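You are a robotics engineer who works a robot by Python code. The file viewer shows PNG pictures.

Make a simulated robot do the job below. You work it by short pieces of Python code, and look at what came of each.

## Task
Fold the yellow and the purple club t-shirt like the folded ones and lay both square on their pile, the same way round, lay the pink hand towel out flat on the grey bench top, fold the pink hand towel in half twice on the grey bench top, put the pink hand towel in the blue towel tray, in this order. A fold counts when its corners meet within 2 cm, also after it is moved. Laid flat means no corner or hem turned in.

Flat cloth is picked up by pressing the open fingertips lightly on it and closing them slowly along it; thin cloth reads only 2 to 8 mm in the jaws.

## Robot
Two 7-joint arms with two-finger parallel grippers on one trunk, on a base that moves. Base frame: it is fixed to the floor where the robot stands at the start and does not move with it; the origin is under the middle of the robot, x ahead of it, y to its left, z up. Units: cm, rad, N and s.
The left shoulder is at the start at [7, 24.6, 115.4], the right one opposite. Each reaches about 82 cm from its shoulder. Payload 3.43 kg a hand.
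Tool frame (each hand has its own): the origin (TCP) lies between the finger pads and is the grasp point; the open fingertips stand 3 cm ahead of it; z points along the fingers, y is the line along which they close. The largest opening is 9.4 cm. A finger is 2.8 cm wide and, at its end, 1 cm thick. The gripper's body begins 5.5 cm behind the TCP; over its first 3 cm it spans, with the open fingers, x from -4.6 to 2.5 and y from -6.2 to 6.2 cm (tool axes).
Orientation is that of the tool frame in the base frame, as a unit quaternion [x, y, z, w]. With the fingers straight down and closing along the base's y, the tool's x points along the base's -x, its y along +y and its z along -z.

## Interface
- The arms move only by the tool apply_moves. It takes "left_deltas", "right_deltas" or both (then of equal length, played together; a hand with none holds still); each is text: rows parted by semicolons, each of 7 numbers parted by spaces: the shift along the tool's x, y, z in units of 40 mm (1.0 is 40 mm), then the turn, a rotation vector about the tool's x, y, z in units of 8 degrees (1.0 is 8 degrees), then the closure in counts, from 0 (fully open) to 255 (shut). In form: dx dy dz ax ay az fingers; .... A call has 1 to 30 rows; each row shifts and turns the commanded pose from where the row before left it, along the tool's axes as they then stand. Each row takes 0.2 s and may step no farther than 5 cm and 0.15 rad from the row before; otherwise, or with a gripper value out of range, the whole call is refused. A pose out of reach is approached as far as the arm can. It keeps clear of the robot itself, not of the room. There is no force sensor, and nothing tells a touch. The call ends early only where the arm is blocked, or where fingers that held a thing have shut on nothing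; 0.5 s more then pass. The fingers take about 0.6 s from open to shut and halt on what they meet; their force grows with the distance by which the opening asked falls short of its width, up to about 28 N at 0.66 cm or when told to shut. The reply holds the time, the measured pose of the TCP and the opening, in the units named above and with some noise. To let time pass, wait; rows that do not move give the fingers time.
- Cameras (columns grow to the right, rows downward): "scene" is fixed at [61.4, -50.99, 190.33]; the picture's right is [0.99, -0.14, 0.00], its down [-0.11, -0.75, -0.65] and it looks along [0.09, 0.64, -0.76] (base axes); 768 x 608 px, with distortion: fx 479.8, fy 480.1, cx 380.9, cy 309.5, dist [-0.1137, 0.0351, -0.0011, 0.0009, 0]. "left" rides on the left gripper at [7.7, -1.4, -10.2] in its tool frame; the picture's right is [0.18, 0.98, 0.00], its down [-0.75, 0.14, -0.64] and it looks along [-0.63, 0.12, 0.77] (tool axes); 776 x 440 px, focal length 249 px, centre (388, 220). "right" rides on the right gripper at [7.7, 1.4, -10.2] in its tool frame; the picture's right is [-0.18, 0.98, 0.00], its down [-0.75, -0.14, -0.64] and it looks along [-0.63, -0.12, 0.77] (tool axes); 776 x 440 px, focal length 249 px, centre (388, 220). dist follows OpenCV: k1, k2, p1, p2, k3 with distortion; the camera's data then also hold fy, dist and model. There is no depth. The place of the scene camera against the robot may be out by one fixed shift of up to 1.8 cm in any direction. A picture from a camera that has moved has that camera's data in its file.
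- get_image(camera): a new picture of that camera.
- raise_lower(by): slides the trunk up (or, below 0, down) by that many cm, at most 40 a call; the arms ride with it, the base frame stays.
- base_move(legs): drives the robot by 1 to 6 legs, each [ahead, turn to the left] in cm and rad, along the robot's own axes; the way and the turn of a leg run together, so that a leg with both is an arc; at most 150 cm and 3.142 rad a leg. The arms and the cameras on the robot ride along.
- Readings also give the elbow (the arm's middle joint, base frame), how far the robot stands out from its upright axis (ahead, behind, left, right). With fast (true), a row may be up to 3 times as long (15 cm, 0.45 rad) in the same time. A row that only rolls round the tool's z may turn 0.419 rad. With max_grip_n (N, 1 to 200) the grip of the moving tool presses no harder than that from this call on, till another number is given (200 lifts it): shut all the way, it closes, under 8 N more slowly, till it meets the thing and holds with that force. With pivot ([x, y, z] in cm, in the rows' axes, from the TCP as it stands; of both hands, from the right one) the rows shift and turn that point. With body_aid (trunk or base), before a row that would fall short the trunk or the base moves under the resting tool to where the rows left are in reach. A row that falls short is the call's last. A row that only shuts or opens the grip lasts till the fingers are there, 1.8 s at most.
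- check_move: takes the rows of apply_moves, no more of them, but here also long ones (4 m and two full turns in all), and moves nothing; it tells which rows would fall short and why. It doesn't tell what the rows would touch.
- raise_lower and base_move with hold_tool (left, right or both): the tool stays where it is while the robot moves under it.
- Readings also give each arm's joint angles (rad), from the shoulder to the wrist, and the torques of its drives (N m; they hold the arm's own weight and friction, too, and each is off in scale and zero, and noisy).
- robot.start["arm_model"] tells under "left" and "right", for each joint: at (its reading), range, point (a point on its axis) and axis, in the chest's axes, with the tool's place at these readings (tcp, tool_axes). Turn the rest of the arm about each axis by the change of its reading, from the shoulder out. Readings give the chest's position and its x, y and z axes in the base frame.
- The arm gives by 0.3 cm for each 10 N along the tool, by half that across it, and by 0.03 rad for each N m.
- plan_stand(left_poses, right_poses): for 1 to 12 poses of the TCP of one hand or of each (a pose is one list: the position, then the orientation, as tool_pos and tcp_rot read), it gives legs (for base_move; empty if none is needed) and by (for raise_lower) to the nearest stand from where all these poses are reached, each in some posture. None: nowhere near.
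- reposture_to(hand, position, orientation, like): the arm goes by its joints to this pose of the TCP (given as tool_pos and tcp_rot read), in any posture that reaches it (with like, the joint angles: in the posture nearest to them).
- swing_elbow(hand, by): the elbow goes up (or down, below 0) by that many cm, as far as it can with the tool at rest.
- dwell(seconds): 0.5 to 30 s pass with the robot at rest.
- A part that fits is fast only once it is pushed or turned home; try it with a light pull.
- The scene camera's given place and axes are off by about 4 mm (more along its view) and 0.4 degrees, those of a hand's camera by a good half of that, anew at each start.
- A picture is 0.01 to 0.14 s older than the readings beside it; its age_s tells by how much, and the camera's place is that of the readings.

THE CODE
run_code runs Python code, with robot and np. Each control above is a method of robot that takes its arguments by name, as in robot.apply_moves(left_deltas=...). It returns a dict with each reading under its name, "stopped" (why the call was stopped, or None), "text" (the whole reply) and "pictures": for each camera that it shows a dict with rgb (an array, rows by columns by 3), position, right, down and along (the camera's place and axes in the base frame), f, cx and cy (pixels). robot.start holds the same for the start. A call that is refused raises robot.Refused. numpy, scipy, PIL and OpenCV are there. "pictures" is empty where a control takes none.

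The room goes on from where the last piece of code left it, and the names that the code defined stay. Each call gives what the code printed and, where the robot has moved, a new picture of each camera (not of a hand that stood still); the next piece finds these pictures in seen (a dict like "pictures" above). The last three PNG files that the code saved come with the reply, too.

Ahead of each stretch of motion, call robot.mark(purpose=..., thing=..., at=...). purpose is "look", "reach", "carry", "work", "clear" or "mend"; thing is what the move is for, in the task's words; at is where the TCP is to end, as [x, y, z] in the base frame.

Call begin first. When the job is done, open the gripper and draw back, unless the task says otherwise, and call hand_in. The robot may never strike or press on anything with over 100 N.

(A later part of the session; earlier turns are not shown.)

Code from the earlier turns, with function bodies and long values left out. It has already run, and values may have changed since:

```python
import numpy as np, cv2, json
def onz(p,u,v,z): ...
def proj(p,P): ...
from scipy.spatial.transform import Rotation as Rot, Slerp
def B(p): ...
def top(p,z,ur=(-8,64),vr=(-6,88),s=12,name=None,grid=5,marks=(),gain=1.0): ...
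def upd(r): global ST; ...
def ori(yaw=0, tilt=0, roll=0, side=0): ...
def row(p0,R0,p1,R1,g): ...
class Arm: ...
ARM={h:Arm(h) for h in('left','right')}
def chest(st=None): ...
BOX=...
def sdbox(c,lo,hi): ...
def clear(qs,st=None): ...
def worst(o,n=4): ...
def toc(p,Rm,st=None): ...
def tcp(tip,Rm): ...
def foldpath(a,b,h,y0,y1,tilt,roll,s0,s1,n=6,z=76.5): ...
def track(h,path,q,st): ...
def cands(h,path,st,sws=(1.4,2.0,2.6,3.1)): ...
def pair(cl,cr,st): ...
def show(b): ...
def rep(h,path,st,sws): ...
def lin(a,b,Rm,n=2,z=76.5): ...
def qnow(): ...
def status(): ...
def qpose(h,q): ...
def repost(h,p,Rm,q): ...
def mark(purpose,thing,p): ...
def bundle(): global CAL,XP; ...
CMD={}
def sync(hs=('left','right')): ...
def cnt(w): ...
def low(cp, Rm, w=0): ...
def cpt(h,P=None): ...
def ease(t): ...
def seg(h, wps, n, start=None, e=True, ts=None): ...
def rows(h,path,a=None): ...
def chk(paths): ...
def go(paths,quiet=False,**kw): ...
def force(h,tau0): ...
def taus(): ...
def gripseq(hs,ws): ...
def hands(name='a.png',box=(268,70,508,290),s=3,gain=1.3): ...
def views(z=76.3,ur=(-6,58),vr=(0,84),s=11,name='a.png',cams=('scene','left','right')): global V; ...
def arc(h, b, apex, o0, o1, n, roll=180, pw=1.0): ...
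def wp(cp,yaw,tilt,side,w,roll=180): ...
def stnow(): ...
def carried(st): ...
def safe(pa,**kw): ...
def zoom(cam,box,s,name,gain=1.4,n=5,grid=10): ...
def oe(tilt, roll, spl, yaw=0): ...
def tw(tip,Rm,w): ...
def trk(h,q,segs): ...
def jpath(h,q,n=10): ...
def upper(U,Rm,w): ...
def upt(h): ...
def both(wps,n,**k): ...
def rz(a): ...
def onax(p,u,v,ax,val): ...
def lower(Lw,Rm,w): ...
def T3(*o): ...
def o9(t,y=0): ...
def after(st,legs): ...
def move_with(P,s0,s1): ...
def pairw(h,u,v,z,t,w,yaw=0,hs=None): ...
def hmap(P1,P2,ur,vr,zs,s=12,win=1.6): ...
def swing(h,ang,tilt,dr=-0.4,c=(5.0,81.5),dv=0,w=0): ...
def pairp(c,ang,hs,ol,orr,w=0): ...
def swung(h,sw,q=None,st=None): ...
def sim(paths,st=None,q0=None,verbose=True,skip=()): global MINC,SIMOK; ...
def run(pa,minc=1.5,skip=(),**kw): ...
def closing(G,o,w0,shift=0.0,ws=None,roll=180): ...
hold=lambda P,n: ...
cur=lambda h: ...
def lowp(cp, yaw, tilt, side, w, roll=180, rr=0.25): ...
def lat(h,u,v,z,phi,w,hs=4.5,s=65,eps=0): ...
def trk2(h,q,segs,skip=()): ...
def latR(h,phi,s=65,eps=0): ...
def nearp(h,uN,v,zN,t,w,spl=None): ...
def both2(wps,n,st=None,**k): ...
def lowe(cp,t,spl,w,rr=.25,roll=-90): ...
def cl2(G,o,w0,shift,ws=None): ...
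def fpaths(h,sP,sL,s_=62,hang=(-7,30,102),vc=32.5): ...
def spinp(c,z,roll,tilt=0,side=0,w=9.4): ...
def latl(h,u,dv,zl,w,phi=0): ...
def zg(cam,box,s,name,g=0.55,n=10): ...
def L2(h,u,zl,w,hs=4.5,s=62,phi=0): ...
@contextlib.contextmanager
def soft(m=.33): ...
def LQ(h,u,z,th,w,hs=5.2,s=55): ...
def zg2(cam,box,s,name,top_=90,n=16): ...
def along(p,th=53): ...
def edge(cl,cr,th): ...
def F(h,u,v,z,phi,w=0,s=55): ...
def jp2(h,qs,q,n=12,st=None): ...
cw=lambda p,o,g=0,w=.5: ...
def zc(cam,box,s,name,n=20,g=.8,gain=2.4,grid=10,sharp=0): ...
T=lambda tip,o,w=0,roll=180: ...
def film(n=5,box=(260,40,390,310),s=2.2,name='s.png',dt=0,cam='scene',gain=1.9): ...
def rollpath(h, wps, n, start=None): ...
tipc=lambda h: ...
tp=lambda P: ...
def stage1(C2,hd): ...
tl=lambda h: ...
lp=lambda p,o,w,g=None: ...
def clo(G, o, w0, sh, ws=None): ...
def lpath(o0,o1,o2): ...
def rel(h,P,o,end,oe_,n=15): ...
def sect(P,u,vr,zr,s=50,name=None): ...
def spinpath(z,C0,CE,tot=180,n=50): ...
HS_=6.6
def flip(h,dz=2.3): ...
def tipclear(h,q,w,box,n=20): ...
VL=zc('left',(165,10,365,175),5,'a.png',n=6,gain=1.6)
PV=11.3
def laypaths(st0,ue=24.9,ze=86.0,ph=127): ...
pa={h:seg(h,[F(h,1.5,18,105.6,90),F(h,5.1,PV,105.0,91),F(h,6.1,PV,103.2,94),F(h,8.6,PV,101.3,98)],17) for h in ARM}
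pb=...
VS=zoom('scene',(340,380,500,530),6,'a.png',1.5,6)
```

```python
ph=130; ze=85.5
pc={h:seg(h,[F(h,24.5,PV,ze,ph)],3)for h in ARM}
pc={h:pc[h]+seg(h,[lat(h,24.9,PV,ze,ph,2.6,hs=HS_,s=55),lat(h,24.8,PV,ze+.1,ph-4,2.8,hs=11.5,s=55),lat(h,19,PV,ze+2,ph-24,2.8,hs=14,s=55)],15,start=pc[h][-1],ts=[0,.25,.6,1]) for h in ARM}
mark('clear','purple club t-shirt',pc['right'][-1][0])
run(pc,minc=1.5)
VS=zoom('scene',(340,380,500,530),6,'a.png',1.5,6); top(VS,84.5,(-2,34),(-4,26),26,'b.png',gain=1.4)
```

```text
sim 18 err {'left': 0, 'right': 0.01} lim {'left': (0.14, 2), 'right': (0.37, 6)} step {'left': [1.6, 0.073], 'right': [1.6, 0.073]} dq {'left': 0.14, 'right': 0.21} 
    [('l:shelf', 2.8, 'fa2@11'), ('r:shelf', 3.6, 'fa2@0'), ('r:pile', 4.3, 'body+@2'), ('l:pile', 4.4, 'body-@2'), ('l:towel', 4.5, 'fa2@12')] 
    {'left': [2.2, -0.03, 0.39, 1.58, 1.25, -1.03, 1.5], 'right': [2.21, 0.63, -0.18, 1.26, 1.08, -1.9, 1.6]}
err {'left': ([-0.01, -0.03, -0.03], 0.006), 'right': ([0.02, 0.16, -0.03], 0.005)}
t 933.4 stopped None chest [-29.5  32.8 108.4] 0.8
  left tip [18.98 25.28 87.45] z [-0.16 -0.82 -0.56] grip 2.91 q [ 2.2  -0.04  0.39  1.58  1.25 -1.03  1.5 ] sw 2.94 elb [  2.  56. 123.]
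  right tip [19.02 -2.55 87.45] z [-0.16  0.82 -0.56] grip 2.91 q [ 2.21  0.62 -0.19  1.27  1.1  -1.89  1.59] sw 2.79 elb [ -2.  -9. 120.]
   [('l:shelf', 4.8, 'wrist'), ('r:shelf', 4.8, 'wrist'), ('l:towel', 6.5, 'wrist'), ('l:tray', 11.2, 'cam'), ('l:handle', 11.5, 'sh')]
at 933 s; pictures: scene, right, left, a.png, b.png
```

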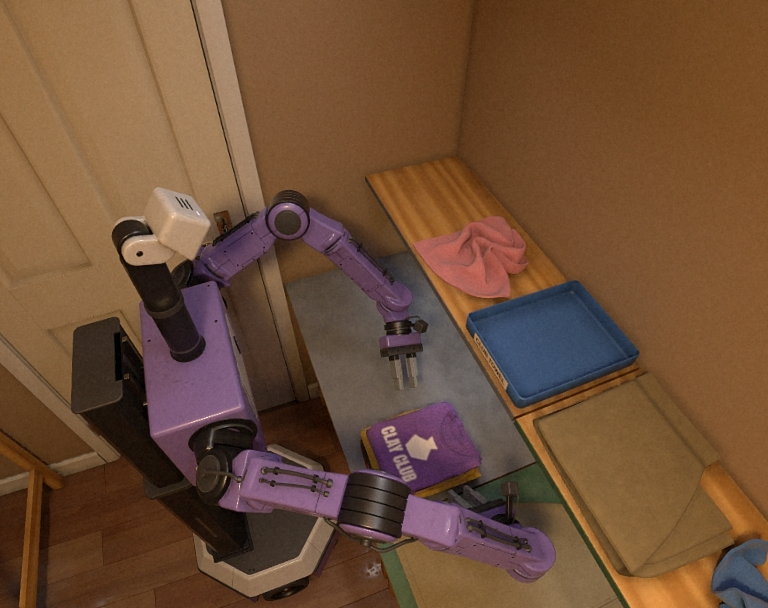

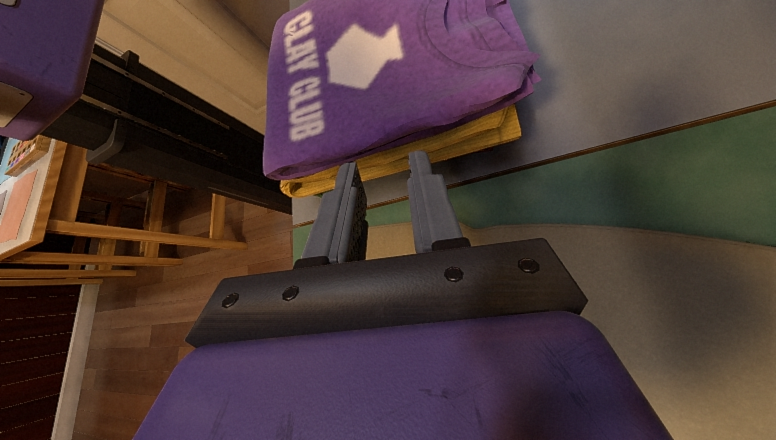

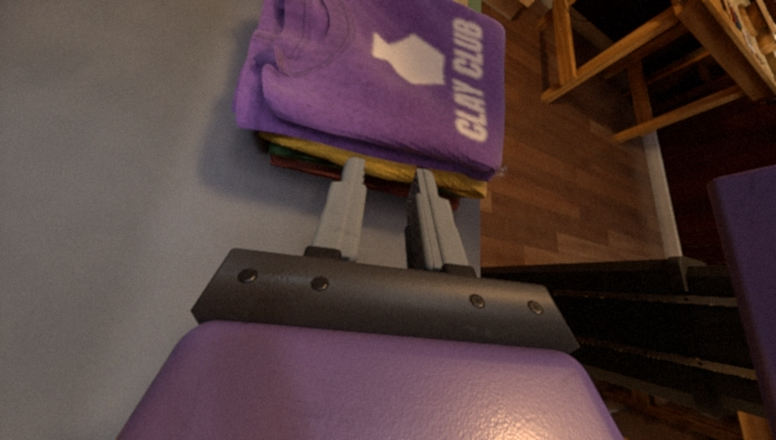

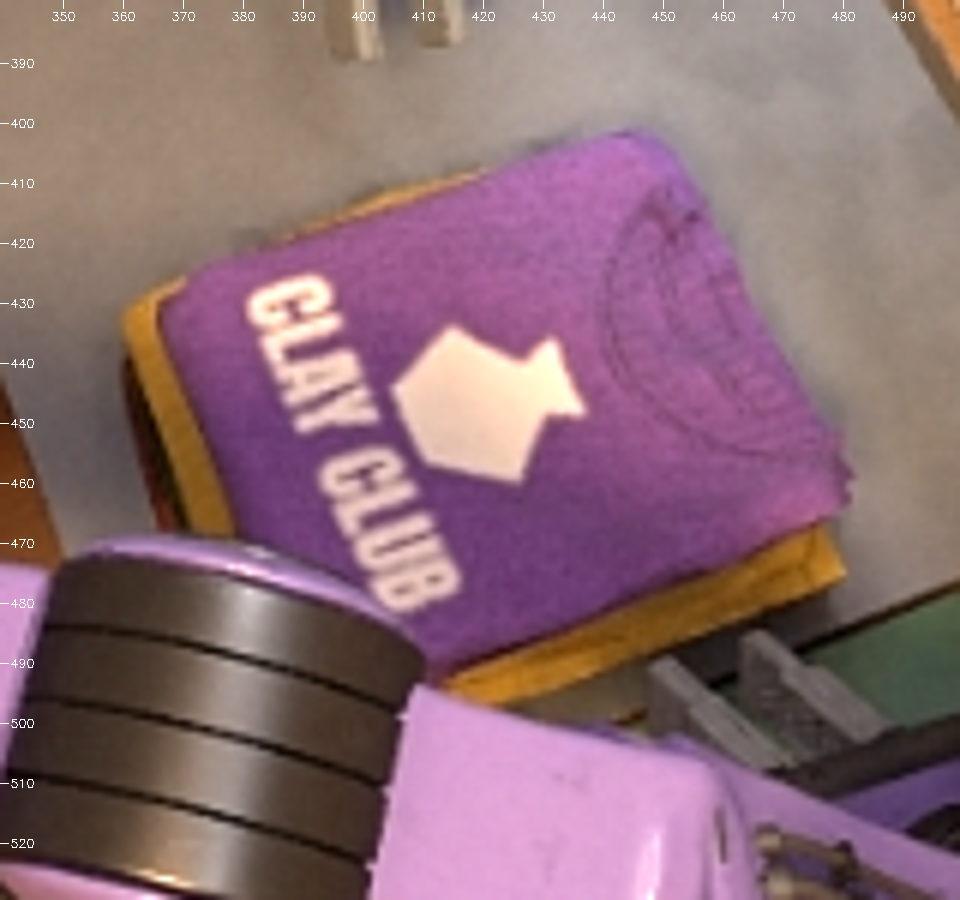

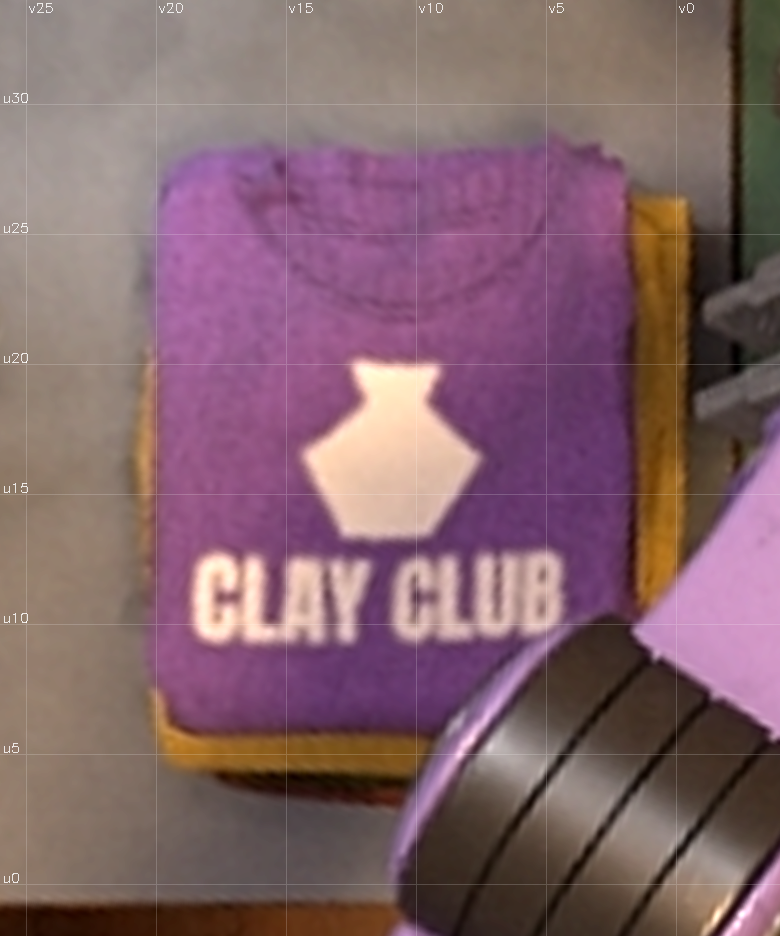

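```python
VL=zc('left',(220,0,380,170),6,'a.png',n=16,gain=2.4); VR=zc('right',(410,0,560,150),7,'b.png',n=16,gain=2.2); VS=zc('scene',(425,392,492,482),12,'c.png',n=20,gain=1.9,grid=5,sharp=.8)
print(B(VL['position']),B(VR['position']))
```

```text
[ 24.11180042  31.51077931 100.6377046 ] [ 24.50672031  -9.11795798 100.3689931 ]
at 933 s; pictures: a.png, b.png, c.png
```

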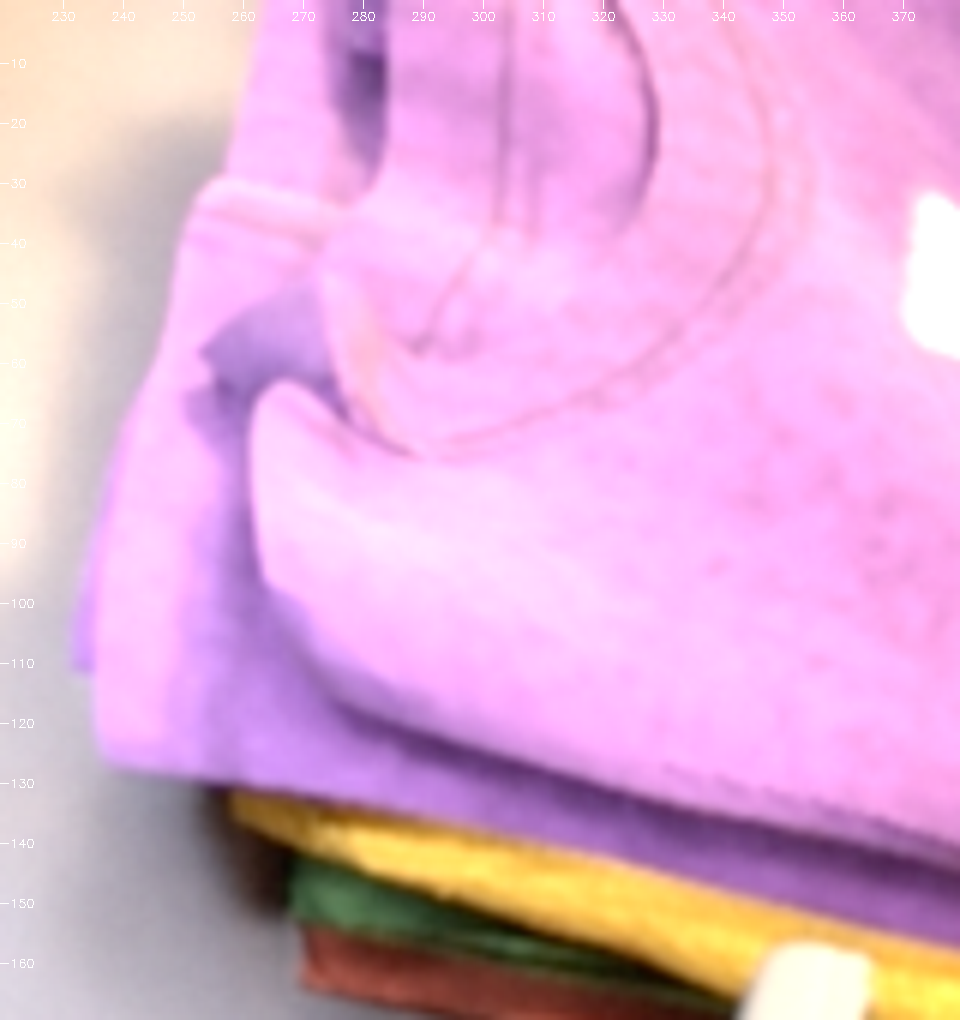

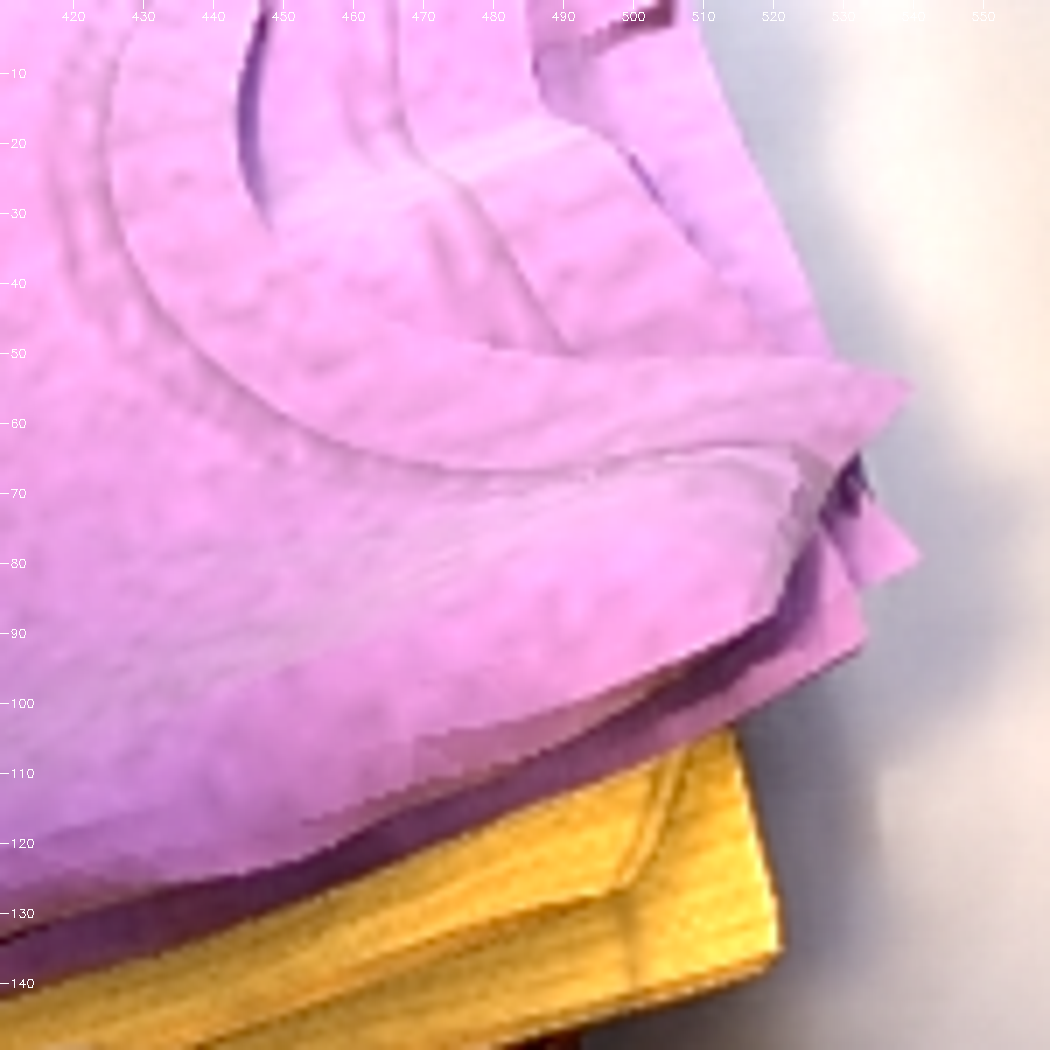

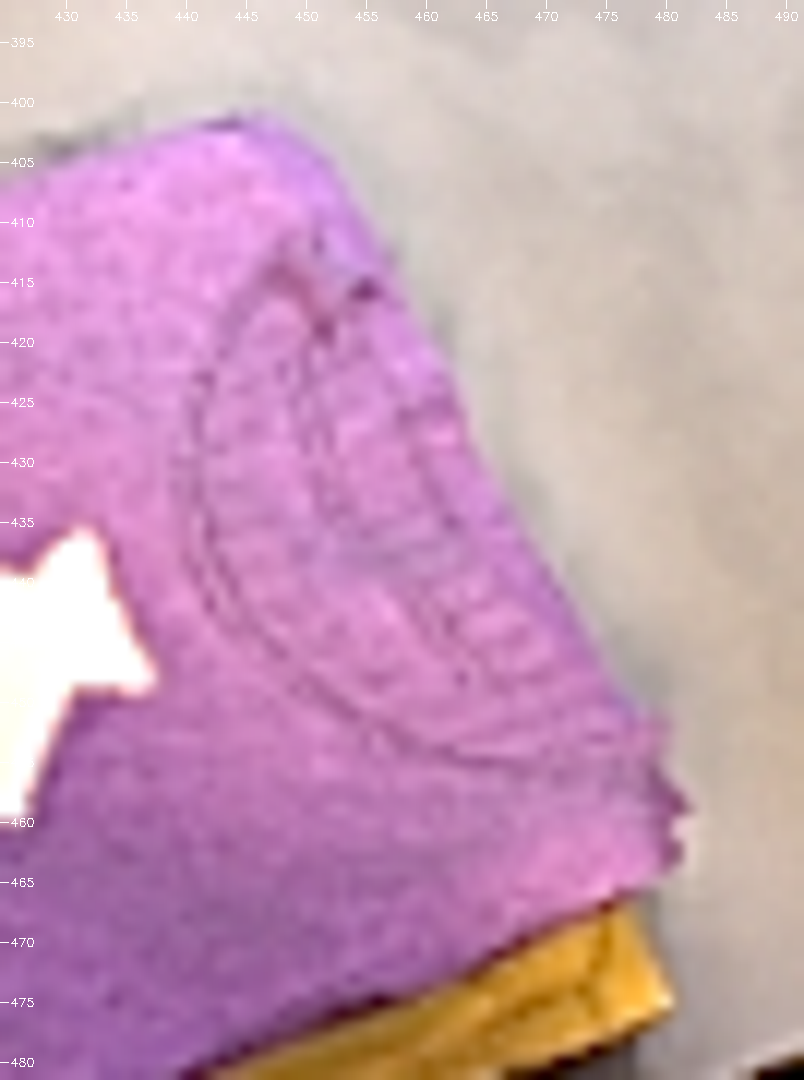

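```python
VL=zc('left',(225,10,335,140),8,'a.png',n=24,gain=1.35,g=1.0,sharp=1.0); VR=zc('right',(440,0,550,120),8,'b.png',n=16,gain=1.3,g=1.0,sharp=.5)
for nm,a,b in(('jar neck L',(VL,373,32),(VS,431.5,435.5)),('jar neck L2',(VR,395,24),(VS,431.5,435.5)),('jar neck R',(VR,402,58),(VS,437,448.5)),('neck R',(VR,540,55),(VS,479.5,451.5)),('hem R1',(VR,541,79),(VS,482,459)),('hem R2',(VR,533,92),(VS,481,463.5)),('hem L',(VL,237,125),(VS,447,401.5)),('neck L',(VL,274,42),(VS,452,419.5)),('collar L kink',(VL,290,76),(VS,447,413))):
    print(nm,T3(a,b))
print('sh L',[B(onz(VL,273,114,z)).round(1) for z in(84,84.5,85,85.5)]); print('sh L2',[B(onz(VL,263,97,z)).round(1) for z in(84,84.5,85,85.5)])
print('sh R',[B(onz(VR,520,87,z)).round(1) for z in(84,84.5,85,85.5)])
```

```text
jar neck L (array([20.3, 12.1, 85.5]), [0.42, 0.42])
jar neck L2 (array([20.4, 12.9, 83.8]), [0.13, 0.13])
jar neck R (array([20.4,  9.7, 83.3]), [0.15, 0.15])
neck R (array([30. ,  5.7, 81.9]), [0.27, 0.27])
hem R1 (array([29.7,  3.8, 81.8]), [0.24, 0.24])
hem R2 (array([28.9,  2.9, 81.9]), [0.27, 0.27])
hem L (array([28.6, 21.1, 81.1]), [0.02, 0.02])
neck L (array([27.1, 15. , 83.5]), [0.27, 0.27])
collar L kink (array([26.1, 17.1, 83.5]), [0.32, 0.32])
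sh L [array([26.2, 21. , 84. ]), array([26.1, 21.3, 84.5]), array([26. , 21.7, 85. ]), array([26. , 22. , 85.5])]
sh L2 [array([27., 20., 84.]), array([26.9, 20.4, 84.5]), array([26.8, 20.7, 85. ]), array([26.7, 21.1, 85.5])]
sh R [array([28. ,  2.4, 84. ]), array([27.9,  2. , 84.5]), array([27.8,  1.7, 85. ]), array([27.7,  1.3, 85.5])]
at 933 s; pictures: a.png, b.png
```

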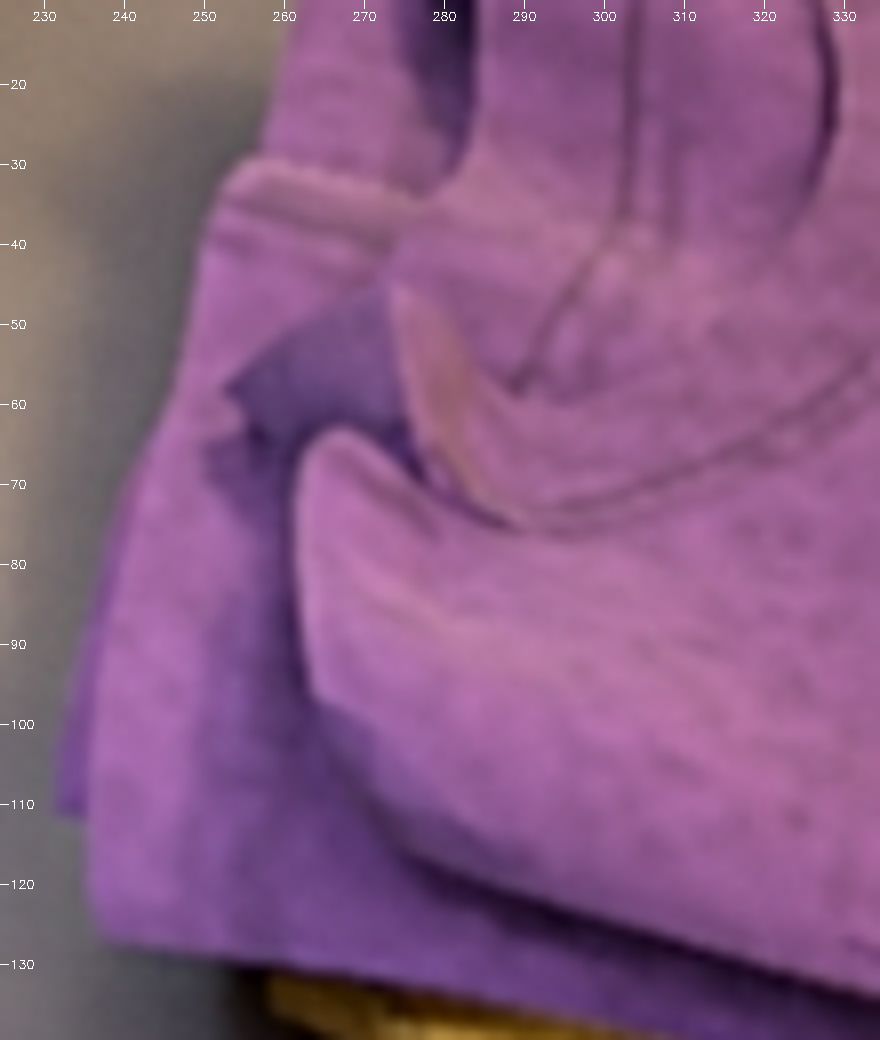

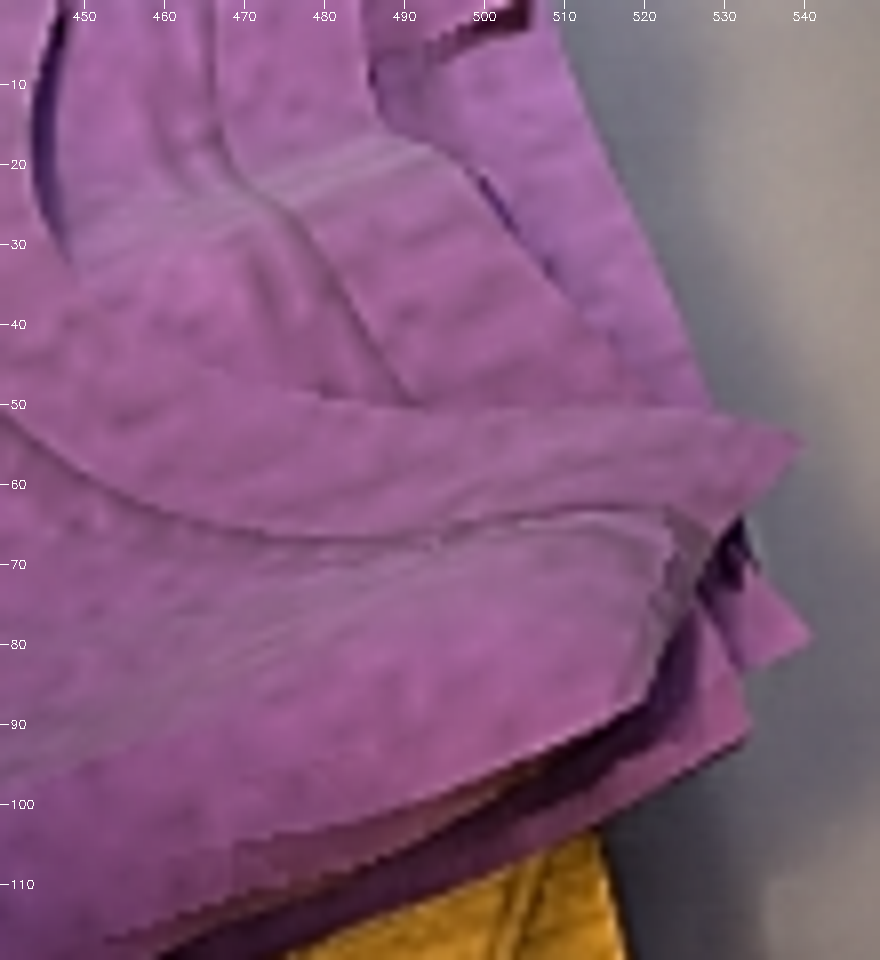

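```python
for nm,a,b in(('neck tip',(VL,253,58),(VS,455,416)),('ridge end',(VL,275,45),(VS,451.5,419)),('seam end',(VL,265,64),(VS,451,411.5)),('flap end',(VL,254,32),(VS,462.5,425.5)),('back collar seam end',(VL,290,58),(VS,448,420.5))):
    print(nm,T3(a,b))
for nm,px in(('sh L corner',(263,97)),('side',(275,117)),('side2',(300,125)),('hem',(237,125)),('hem inner',(232,110))):
    print(nm,[(B(onz(VL,*px,z)).round(1).tolist(),proj(VS,onz(VL,*px,z)).round(1).tolist()) for z in(81.5,82.3,83.1,83.9)])
VS2=zc('scene',(430,392,470,432),24,'c.png',n=40,gain=1.35,g=1.0,grid=5,sharp=1.2)
```

```text
neck tip (array([28.4, 16.1, 82.4]), [0.14, 0.14])
ridge end (array([27. , 15.2, 83.4]), [0.24, 0.24])
seam end (array([27.5, 17.1, 83.5]), [0.01, 0.01])
flap end (array([29.1, 13.3, 81.9]), [0.06, 0.06])
back collar seam end (array([26. , 15.3, 83. ]), [0.11, 0.11])
sh L corner [([27.4, 18.3, 81.5], [447.5, 411.3]), ([27.3, 18.9, 82.3], [446.4, 408.1]), ([27.1, 19.4, 83.1], [445.3, 404.9]), ([27.0, 20.0, 83.9], [444.2, 401.7])]
side [([26.3, 19.6, 81.5], [441.2, 408.4]), ([26.2, 20.1, 82.3], [440.3, 405.3]), ([26.1, 20.6, 83.1], [439.4, 402.3]), ([26.0, 21.1, 83.9], [438.6, 399.2])]
side2 [([24.4, 19.6, 81.5], [434.5, 410.9]), ([24.4, 20.1, 82.3], [433.9, 407.7]), ([24.4, 20.6, 83.1], [433.3, 404.5]), ([24.4, 21.1, 83.9], [432.7, 401.3])]
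hem [([28.5, 21.3, 81.5], [446.3, 400.3]), ([28.3, 21.7, 82.3], [445.3, 397.6]), ([28.1, 22.1, 83.1], [444.2, 394.9]), ([27.9, 22.5, 83.9], [443.2, 392.1])]
hem inner [([29.1, 20.2, 81.5], [450.1, 402.9]), ([28.9, 20.7, 82.3], [448.9, 400.1]), ([28.6, 21.2, 83.1], [447.7, 397.3]), ([28.4, 21.6, 83.9], [446.5, 394.4])]
at 933 s; pictures: c.png
```

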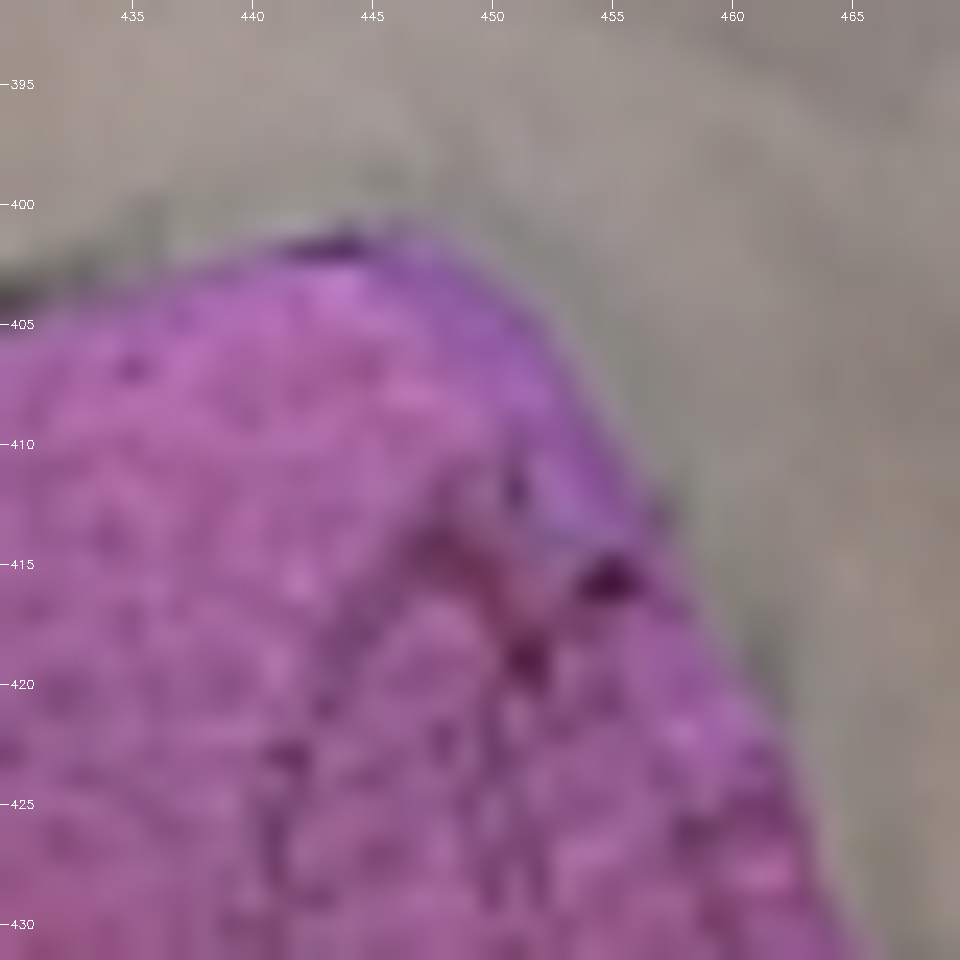

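```python
BOX['pile']=([4,0.5,70],[30,22,85.5])
pr=seg('right',[tw([12,-2,95],latR('right',88,55),3)],9)
pl=seg('left',[tw([19,34,88],latR('left',106,62),3)],9)
q1=sim({'left':pl,'right':pr})
cands=[]
for c,t,sw in(((10,12,94),8,1.7),((11,10,93),10,1.6),((12,12,94),5,1.6),((10,10,95),8,1.8)):
    P=lowp(c,0,t,0,3); q=[q for q in ARM['right'].sols(*toc(P[0],P[1]),sw) if q[5]>0][0]; print(c,q.round(2)); m=jp2('right',q1,q); cands.append((m,P,q))
    q2=dict(q1); q2['right']=q
    sim({'right':seg('right',[lowp([24.5,19.5,86.5],-18,16,0,2.6),lowp([25,19.9,82],-18,12,0,2.6),lowp([26,21.8,84],-18,12,0,2.6)],20,start=P)},None,q2,skip=('pile',))
```

```text
sim 9 err {'left': 0.01, 'right': 0.01} lim {'left': (0.38, 2), 'right': (0.19, 1)} step {'left': [1.3, 0.018], 'right': [1.6, 0.046]} dq {'left': 0.03, 'right': 0.08} 
    [('r:shelf', 4.8, 'wrist@0'), ('l:shelf', 4.9, 'wrist@0'), ('l:towel', 6.6, 'wrist@0'), ('r:pile', 11.2, 'body+@0'), ('l:handle', 11.5, 'sh@7')] 
    {'left': [2.21, 0.21, 0.3, 1.69, 1.25, -1.15, 1.37], 'right': [2.78, 0.57, -0.53, 1.78, 1.0, -1.66, 1.17]}
(10, 12, 94) [1.99 1.19 1.4  2.33 1.09 1.91 0.54]
  jp [('r:shelf', 3.5, 'cam@0.6'), ('r:tray', 5.2, 'cam@0.6'), ('r:pile', 5.7, 'body-@0.3'), ('r:towel', 11.9, 'cam@0.7')] [[24.0, 11.0, 90.0], [28.0, 17.0, 89.0], [22.0, 17.0, 90.0]]
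sim 20 err {'right': 0.01} lim {'right': (0.2, 4)} step {'right': [1.8, 0.031]} dq {'right': 0.05} 
    [('r:shelf', 1.7, 'cam@9'), ('r:tray', 3.4, 'cam@9'), ('r:towel', 3.9, 'wrist@19'), ('l:shelf', 6.5, 'wrist@0'), ('l:towel', 8.3, 'wrist@0')] 
    {'right': [1.68, 0.58, 1.37, 1.67, 0.93, 1.66, 0.94]}
(11, 10, 93) [1.8  1.27 1.55 2.34 0.98 1.94 0.46]
  jp [('r:pile', 4.3, 'body-@0.3'), ('r:shelf', 4.5, 'cam@0.7'), ('r:tray', 6.1, 'cam@0.7'), ('r:towel', 12.0, 'cam@0.7')] [[24.0, 12.0, 89.0], [27.0, 19.0, 88.0], [23.0, 17.0, 89.0]]
sim 20 err {'right': 0.01} lim {'right': (0.19, 4)} step {'right': [1.8, 0.03]} dq {'right': 0.06} 
    [('r:shelf', 1.9, 'cam@9'), ('r:tray', 3.5, 'wrist@19'), ('r:towel', 3.9, 'wrist@19'), ('l:shelf', 6.5, 'wrist@0'), ('l:towel', 8.3, 'wrist@0')] 
    {'right': [1.57, 0.59, 1.5, 1.67, 0.81, 1.77, 0.88]}
(12, 12, 94) [1.74 1.13 1.63 2.22 1.   2.04 0.42]
  jp [('r:shelf', 2.9, 'cam@0.7'), ('r:tray', 4.6, 'cam@0.8'), ('r:pile', 4.6, 'body-@0.3'), ('r:towel', 10.0, 'cam@0.7')] [[25.0, 12.0, 89.0], [29.0, 19.0, 88.0], [24.0, 17.0, 89.0]]
sim 20 err {'right': 0.01} lim {'right': (0.31, 4)} step {'right': [1.8, 0.034]} dq {'right': 0.04} 
    [('r:shelf', 1.4, 'cam@8'), ('r:tray', 3.1, 'cam@8'), ('r:towel', 3.9, 'wrist@19'), ('l:shelf', 6.5, 'wrist@0'), ('l:towel', 8.3, 'wrist@0')] 
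    {'right': [1.52, 0.59, 1.56, 1.67, 0.74, 1.82, 0.85]}
(10, 10, 95) [2.42 1.2  0.99 2.33 1.25 1.78 0.51]
  jp [('r:shelf', 1.9, 'cam@0.6'), ('r:tray', 3.3, 'cam@0.6'), ('r:pile', 8.1, 'body-@0.3'), ('r:towel', 15.9, 'cam@0.8')] [[25.0, 7.0, 93.0], [29.0, 11.0, 92.0], [23.0, 12.0, 92.0]]
sim 20 err {'right': 0.01} lim {'right': (0.2, 4)} step {'right': [1.8, 0.031]} dq {'right': 0.06} 
    [('r:shelf', 1.5, 'cam@9'), ('r:tray', 3.1, 'cam@9'), ('r:towel', 3.9, 'wrist@19'), ('l:shelf', 6.5, 'wrist@0'), ('l:towel', 8.3, 'wrist@0')] 
    {'right': [1.91, 0.51, 1.08, 1.67, 1.22, 1.42, 1.04]}
at 933 s; pictures: none, as the robot has not moved
```

```python
for roll in(180,0):
  for yaw,tilt,side in((-18,12,-10),(-25,14,-15),(-35,15,-8),(-10,18,-20)):
    o=(yaw,tilt,side,roll)
    p=seg('left',[lp([24,21.5,87],o,2.6),lp([25,19.9,82],o,2.6),lp([26,21.8,84],o,2.6)],24,ts=[0,.65,.85,1])
    print(o); sim({'left':p},skip=('pile',))
```

```text
(-18, 12, -10, 180)
sim 24 err {'left': 5.3} lim {'left': (0.0, 2)} step {'left': [1.9, 0.109]} dq {'left': 0.29} 
    [('l:shelf', 3.2, 'wrist@23'), ('l:towel', 4.7, 'wrist@23'), ('r:shelf', 4.8, 'wrist@0'), ('l:tray', 5.4, 'cam@11'), ('l:handle', 11.5, 'sh@14')] 
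    {'left': [2.35, -0.4, 0.35, 1.46, 0.71, -0.6, 3.0]}
(-25, 14, -15, 180)
sim 24 err {'left': 2.8} lim {'left': (0.0, 2)} step {'left': [1.9, 0.097]} dq {'left': 0.24} 
    [('l:shelf', 1.6, 'wrist@23'), ('l:towel', 3.1, 'wrist@23'), ('r:shelf', 4.8, 'wrist@0'), ('l:tray', 5.3, 'cam@12'), ('l:handle', 11.5, 'sh@10')] 
    {'left': [2.3, -0.4, 0.35, 1.36, 0.7, -0.7, 3.0]}
(-35, 15, -8, 180)
sim 24 err {'left': 2.88} lim {'left': (0.0, 2)} step {'left': [1.9, 0.089]} dq {'left': 0.25} 
    [('l:shelf', 1.4, 'wrist@23'), ('l:towel', 2.9, 'wrist@23'), ('l:tray', 4.7, 'cam@12'), ('r:shelf', 4.8, 'wrist@0'), ('l:handle', 11.5, 'sh@9')] 
    {'left': [2.29, -0.4, 0.39, 1.32, 0.49, -0.72, 3.0]}
(-10, 18, -20, 180)
sim 24 err {'left': 2.52} lim {'left': (0.0, 2)} step {'left': [1.9, 0.112]} dq {'left': 0.3} 
    [('l:shelf', 3.8, 'cam@12'), ('r:shelf', 4.8, 'wrist@0'), ('l:towel', 5.4, 'cam@12'), ('l:tray', 6.8, 'cam@12'), ('l:bench', 11.4, 'body-@18')] 
    {'left': [2.38, -0.4, 0.38, 1.52, 0.85, -0.44, 3.0]}
(-18, 12, -10, 0)
sim 24 err {'left': 0.01} lim {'left': (0.0, 2)} step {'left': [1.9, 0.186]} dq {'left': 0.15} 
    [('l:shelf', -2.2, 'wrist@8'), ('l:towel', -0.7, 'wrist@8'), ('l:tray', 3.2, 'wrist@23'), ('r:shelf', 4.8, 'wrist@0'), ('l:handle', 11.5, 'sh@14')] 
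    {'left': [2.17, -0.34, 0.56, 1.19, -0.02, -0.86, 0.64]}
(-25, 14, -15, 0)
sim 24 err {'left': 0.01} lim {'left': (0.0, 2)} step {'left': [1.9, 0.192]} dq {'left': 0.15} 
    [('l:shelf', -2.1, 'wrist@8'), ('l:towel', -0.6, 'wrist@9'), ('l:tray', 4.1, 'wrist@23'), ('r:shelf', 4.8, 'wrist@0'), ('l:handle', 11.5, 'sh@14')] 
    {'left': [2.21, -0.35, 0.48, 1.23, 0.27, -0.79, 0.27]}
(-35, 15, -8, 0)
sim 24 err {'left': 0.01} lim {'left': (0.0, 2)} step {'left': [1.9, 0.209]} dq {'left': 0.15} 
    [('l:shelf', -2.7, 'wrist@8'), ('l:towel', -1.2, 'wrist@8'), ('l:tray', 3.1, 'wrist@11'), ('r:shelf', 4.8, 'wrist@0'), ('l:handle', 11.5, 'sh@14')] 
    {'left': [2.18, -0.34, 0.54, 1.2, 0.06, -0.83, 0.26]}
(-10, 18, -20, 0)
sim 24 err {'left': 0.01} lim {'left': (0.0, 2)} step {'left': [1.9, 0.176]} dq {'left': 0.13} 
    [('l:shelf', -0.0, 'wrist@7'), ('l:towel', 1.5, 'wrist@7'), ('r:shelf', 4.8, 'wrist@0'), ('l:tray', 7.0, 'wrist@11'), ('l:handle', 11.5, 'sh@14')] 
    {'left': [2.3, -0.34, 0.49, 1.41, 0.24, -0.5, 0.44]}
at 933 s; pictures: none, as the robot has not moved
```

```python
oL=(-14,20,-19,0)
Rm=CMD['left'][1]
# present orientation in (yaw,tilt,side,roll) terms
from scipy.optimize import least_squares
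def toang(Rm,yaw=0,guess=(0,0,90)):
    f=lambda x:Rot.from_matrix(ori(yaw,x[0],x[2],x[1]).T@Rm).as_rotvec()
    r=least_squares(f,guess); return (yaw,r.x[0],r.x[1],r.x[2])
a0=toang(Rm,0,(-10,-50,-90)); print(np.round(a0,1))
st0=(tipc('left'),a0,2.8)
for mid in(([20.5,24.5,87.3],(-6,8,-38,-50)),([20,24,87.3],(-6,12,-36,-45))):
    p=rollpath('left',[(*mid,2.7),([24.6,20.6,86.2],oL,2.6)],18,start=st0)
    q1=sim({'left':p},skip=('pile',))
    q2=sim({'left':seg('left',[lp([25,20.3,82.2],oL,2.6),lp([26,21.8,83.5],oL,2.6),lp([26,23,86],oL,2.6)],12,start=p[-1])},None,q1)
```

```text
[   0.    -9.1  -56.1 -103.2]
sim 18 err {'left': 0} lim {'left': (0.0, 2)} step {'left': [0.7, 0.154]} dq {'left': 0.13} 
    [('l:shelf', 4.5, 'wrist@2'), ('r:shelf', 4.8, 'wrist@0'), ('l:towel', 6.0, 'wrist@17'), ('l:tray', 7.5, 'wrist@17'), ('l:handle', 11.5, 'sh@13')] 
    {'left': [2.38, -0.4, 0.48, 1.45, 0.4, -0.49, 0.29]}
sim 12 err {'left': 0.01} lim {'left': (0.0, 2)} step {'left': [1.1, 0]} dq {'left': 0.03} 
    [('l:shelf', 3.2, 'wrist@11'), ('l:towel', 4.5, 'wrist@11'), ('r:shelf', 4.8, 'wrist@0'), ('l:pile', 5.3, 'body+@4'), ('l:tray', 7.5, 'wrist@7')] 
    {'left': [2.36, -0.31, 0.49, 1.46, 0.3, -0.51, 0.32]}
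sim 18 err {'left': 0} lim {'left': (0.0, 2)} step {'left': [0.8, 0.158]} dq {'left': 0.14} 
    [('l:shelf', 4.7, 'wrist@17'), ('r:shelf', 4.8, 'wrist@0'), ('l:towel', 6.0, 'wrist@17'), ('l:tray', 7.5, 'wrist@17'), ('l:handle', 11.5, 'sh@12')] 
    {'left': [2.38, -0.4, 0.48, 1.45, 0.4, -0.49, 0.29]}
sim 12 err {'left': 0.01} lim {'left': (0.0, 2)} step {'left': [1.1, 0]} dq {'left': 0.03} 
    [('l:shelf', 3.2, 'wrist@11'), ('l:towel', 4.5, 'wrist@11'), ('r:shelf', 4.8, 'wrist@0'), ('l:pile', 5.3, 'body+@4'), ('l:tray', 7.5, 'wrist@7')] 
    {'left': [2.36, -0.31, 0.49, 1.46, 0.3, -0.51, 0.32]}
at 933 s; pictures: none, as the robot has not moved
```

```python
p=rollpath('left',[([20,24,87.3],(-6,12,-36,-45),2.7),([24.6,20.8,86.0],oL,2.6)],21,start=st0)
mark('mend','purple club t-shirt',p[-1][0])
run({'left':p},skip=('pile',))
VL=zc('left',(290,70,490,250),5,'a.png',n=16,gain=1.8,g=.9,sharp=.6); print(B(VL['position']))
VR=zc('right',(400,0,540,60),6,'b.png',n=8,gain=1.5)
top(VL,82.8,(18,32),(12,26),60,'c.png',grid=1)
```

```text
sim 21 err {'left': 0} lim {'left': (0.0, 2)} step {'left': [0.7, 0.135]} dq {'left': 0.12} 
    [('r:shelf', 4.8, 'wrist@0'), ('l:shelf', 4.8, 'wrist@20'), ('l:towel', 6.1, 'wrist@20'), ('l:tray', 7.6, 'wrist@20'), ('l:handle', 11.5, 'sh@14')] 
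    {'left': [2.38, -0.4, 0.47, 1.46, 0.41, -0.48, 0.28]}
err {'left': ([-0.03, -0.03, 0.0], 0.004)}
t 939.4 stopped None chest [-29.5  32.8 108.4] 0.8
  left tip [24.57 20.76 86.01] z [ 0.26 -0.38 -0.89] grip 2.6 q [ 2.21 -0.16  0.72  1.46 -0.45 -0.52  0.89] sw 2.84 elb [  1.  51. 124.]
  right tip [19.01 -2.54 87.46] z [-0.16  0.82 -0.56] grip 2.91 q [ 2.21  0.62 -0.19  1.27  1.1  -1.89  1.59] sw 2.79 elb [ -2.  -9. 120.]
   [('l:shelf', 4.8, 'wrist'), ('r:shelf', 4.8, 'wrist'), ('l:towel', 6.1, 'wrist'), ('l:tray', 7.6, 'wrist'), ('l:pile', 7.9, 'body+')]
[13.43608155 25.47296019 95.69521442]
at 939 s; pictures: scene, left, a.png, b.png, c.png
```

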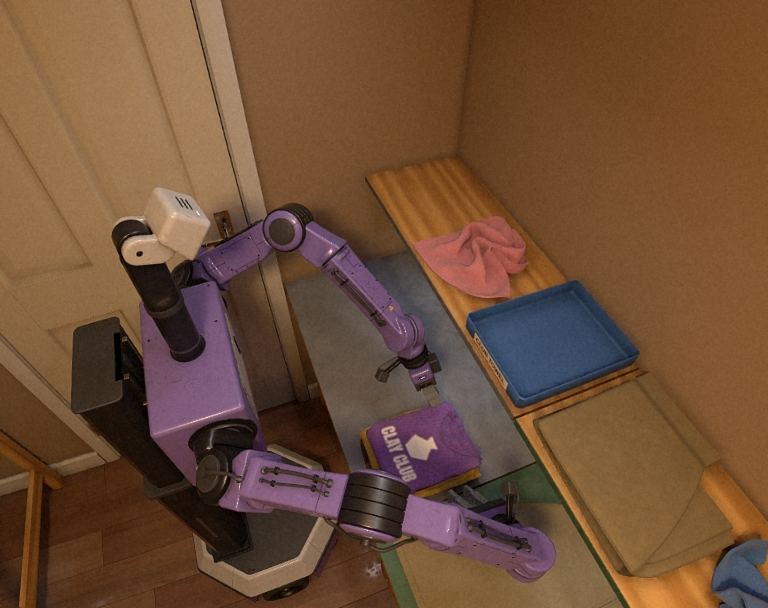

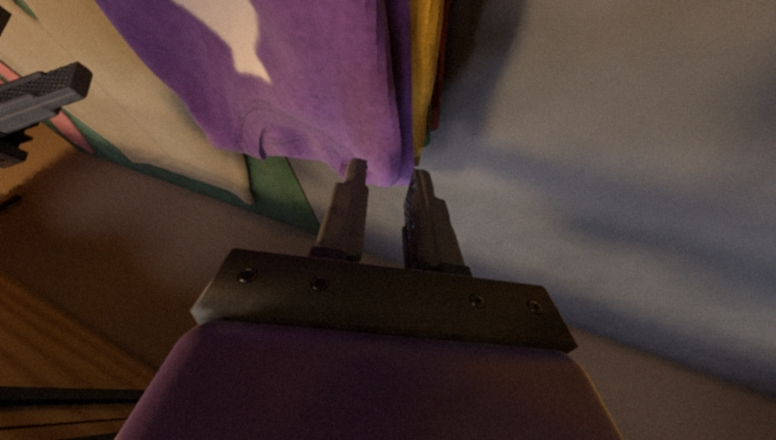

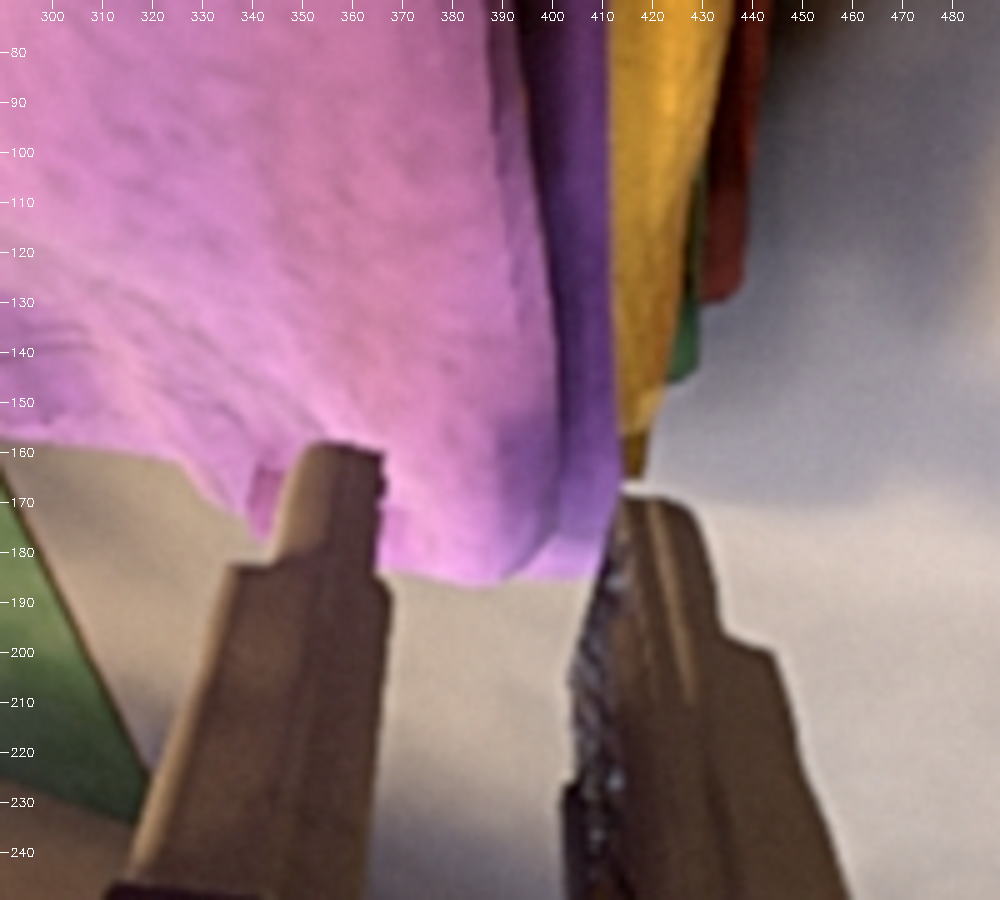

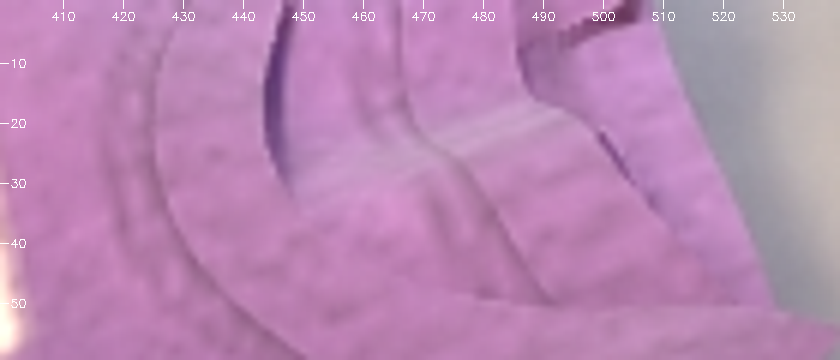

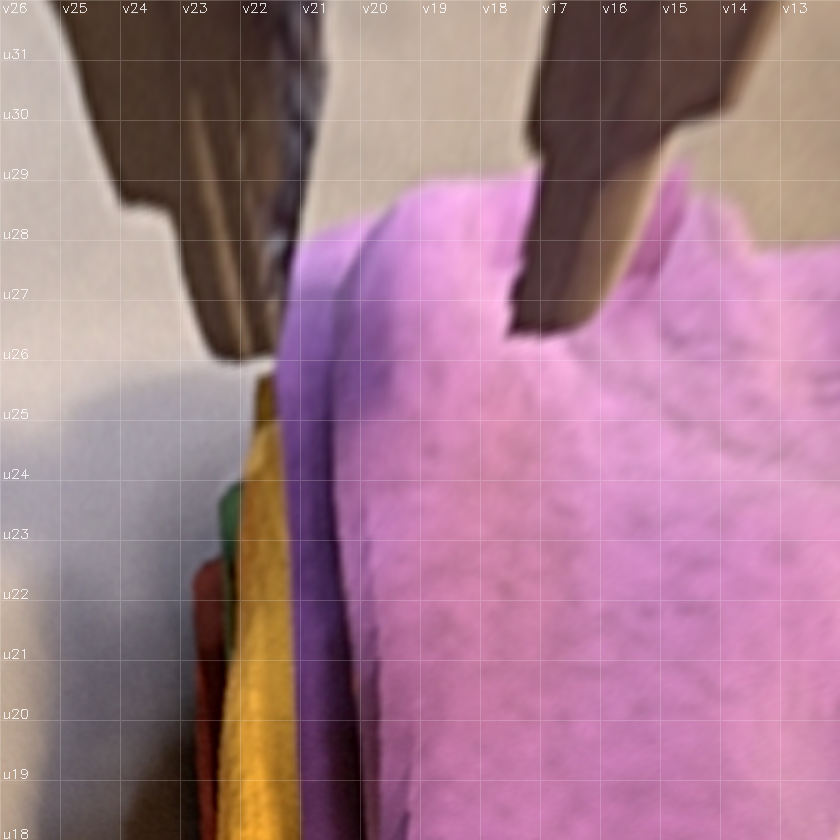

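```python
G=np.array([25.6,20.1,82.4]); cl=rz(-14)@np.array([0,1,0.])
p=seg('left',[lp(G+[-.3,.3,1.6],oL,2.4),lp(G,oL,2.4)],6)+hold(lp(G,oL,2.4),1)+clo(G,oL,2.4,cl*0.15)
G1=G+cl*.15
p+=[lp(G1+[.1,0,.3],oL,.5,0),lp(G1+[.2,.1,.6],oL,.5,0)]
mark('mend','purple club t-shirt',p[-1][0])
run({'left':p},skip=('pile',))
VL=zc('left',(290,40,490,220),5,'a.png',n=12,gain=1.8,g=.9,sharp=.6)
VS=zc('scene',(425,385,492,482),10,'c.png',n=12,gain=1.5,grid=5,sharp=.8)
```

```text
sim 13 err {'left': 0.01} lim {'left': (0.2, 2)} step {'left': [0.6, 0]} dq {'left': 0.02} 
    [('l:shelf', 4.3, 'wrist@12'), ('r:shelf', 4.8, 'wrist@0'), ('l:towel', 5.8, 'wrist@2'), ('l:tray', 7.2, 'wrist@2'), ('l:handle', 11.5, 'sh@0')] 
    {'left': [2.13, -0.19, 0.7, 1.38, -0.46, -0.52, 0.87]}
err {'left': ([0.05, 0.11, -0.04], 0.004)}
t 942.4 stopped None chest [-29.5  32.8 108.4] 0.8
  left tip [25.88 20.44 83.69] z [ 0.26 -0.38 -0.89] grip 0.36 q [ 2.13 -0.19  0.7   1.38 -0.45 -0.52  0.86] sw 2.82 elb [  2.  51. 121.]
  right tip [19.   -2.54 87.47] z [-0.16  0.82 -0.56] grip 2.91 q [ 2.21  0.62 -0.19  1.27  1.1  -1.89  1.59] sw 2.79 elb [ -2.  -9. 120.]
   [('l:shelf', 4.3, 'wrist'), ('r:shelf', 4.8, 'wrist'), ('l:pile', 5.7, 'body+'), ('l:towel', 5.8, 'wrist'), ('l:tray', 7.2, 'wrist')]
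at 943 s; pictures: scene, left, a.png, c.png
```

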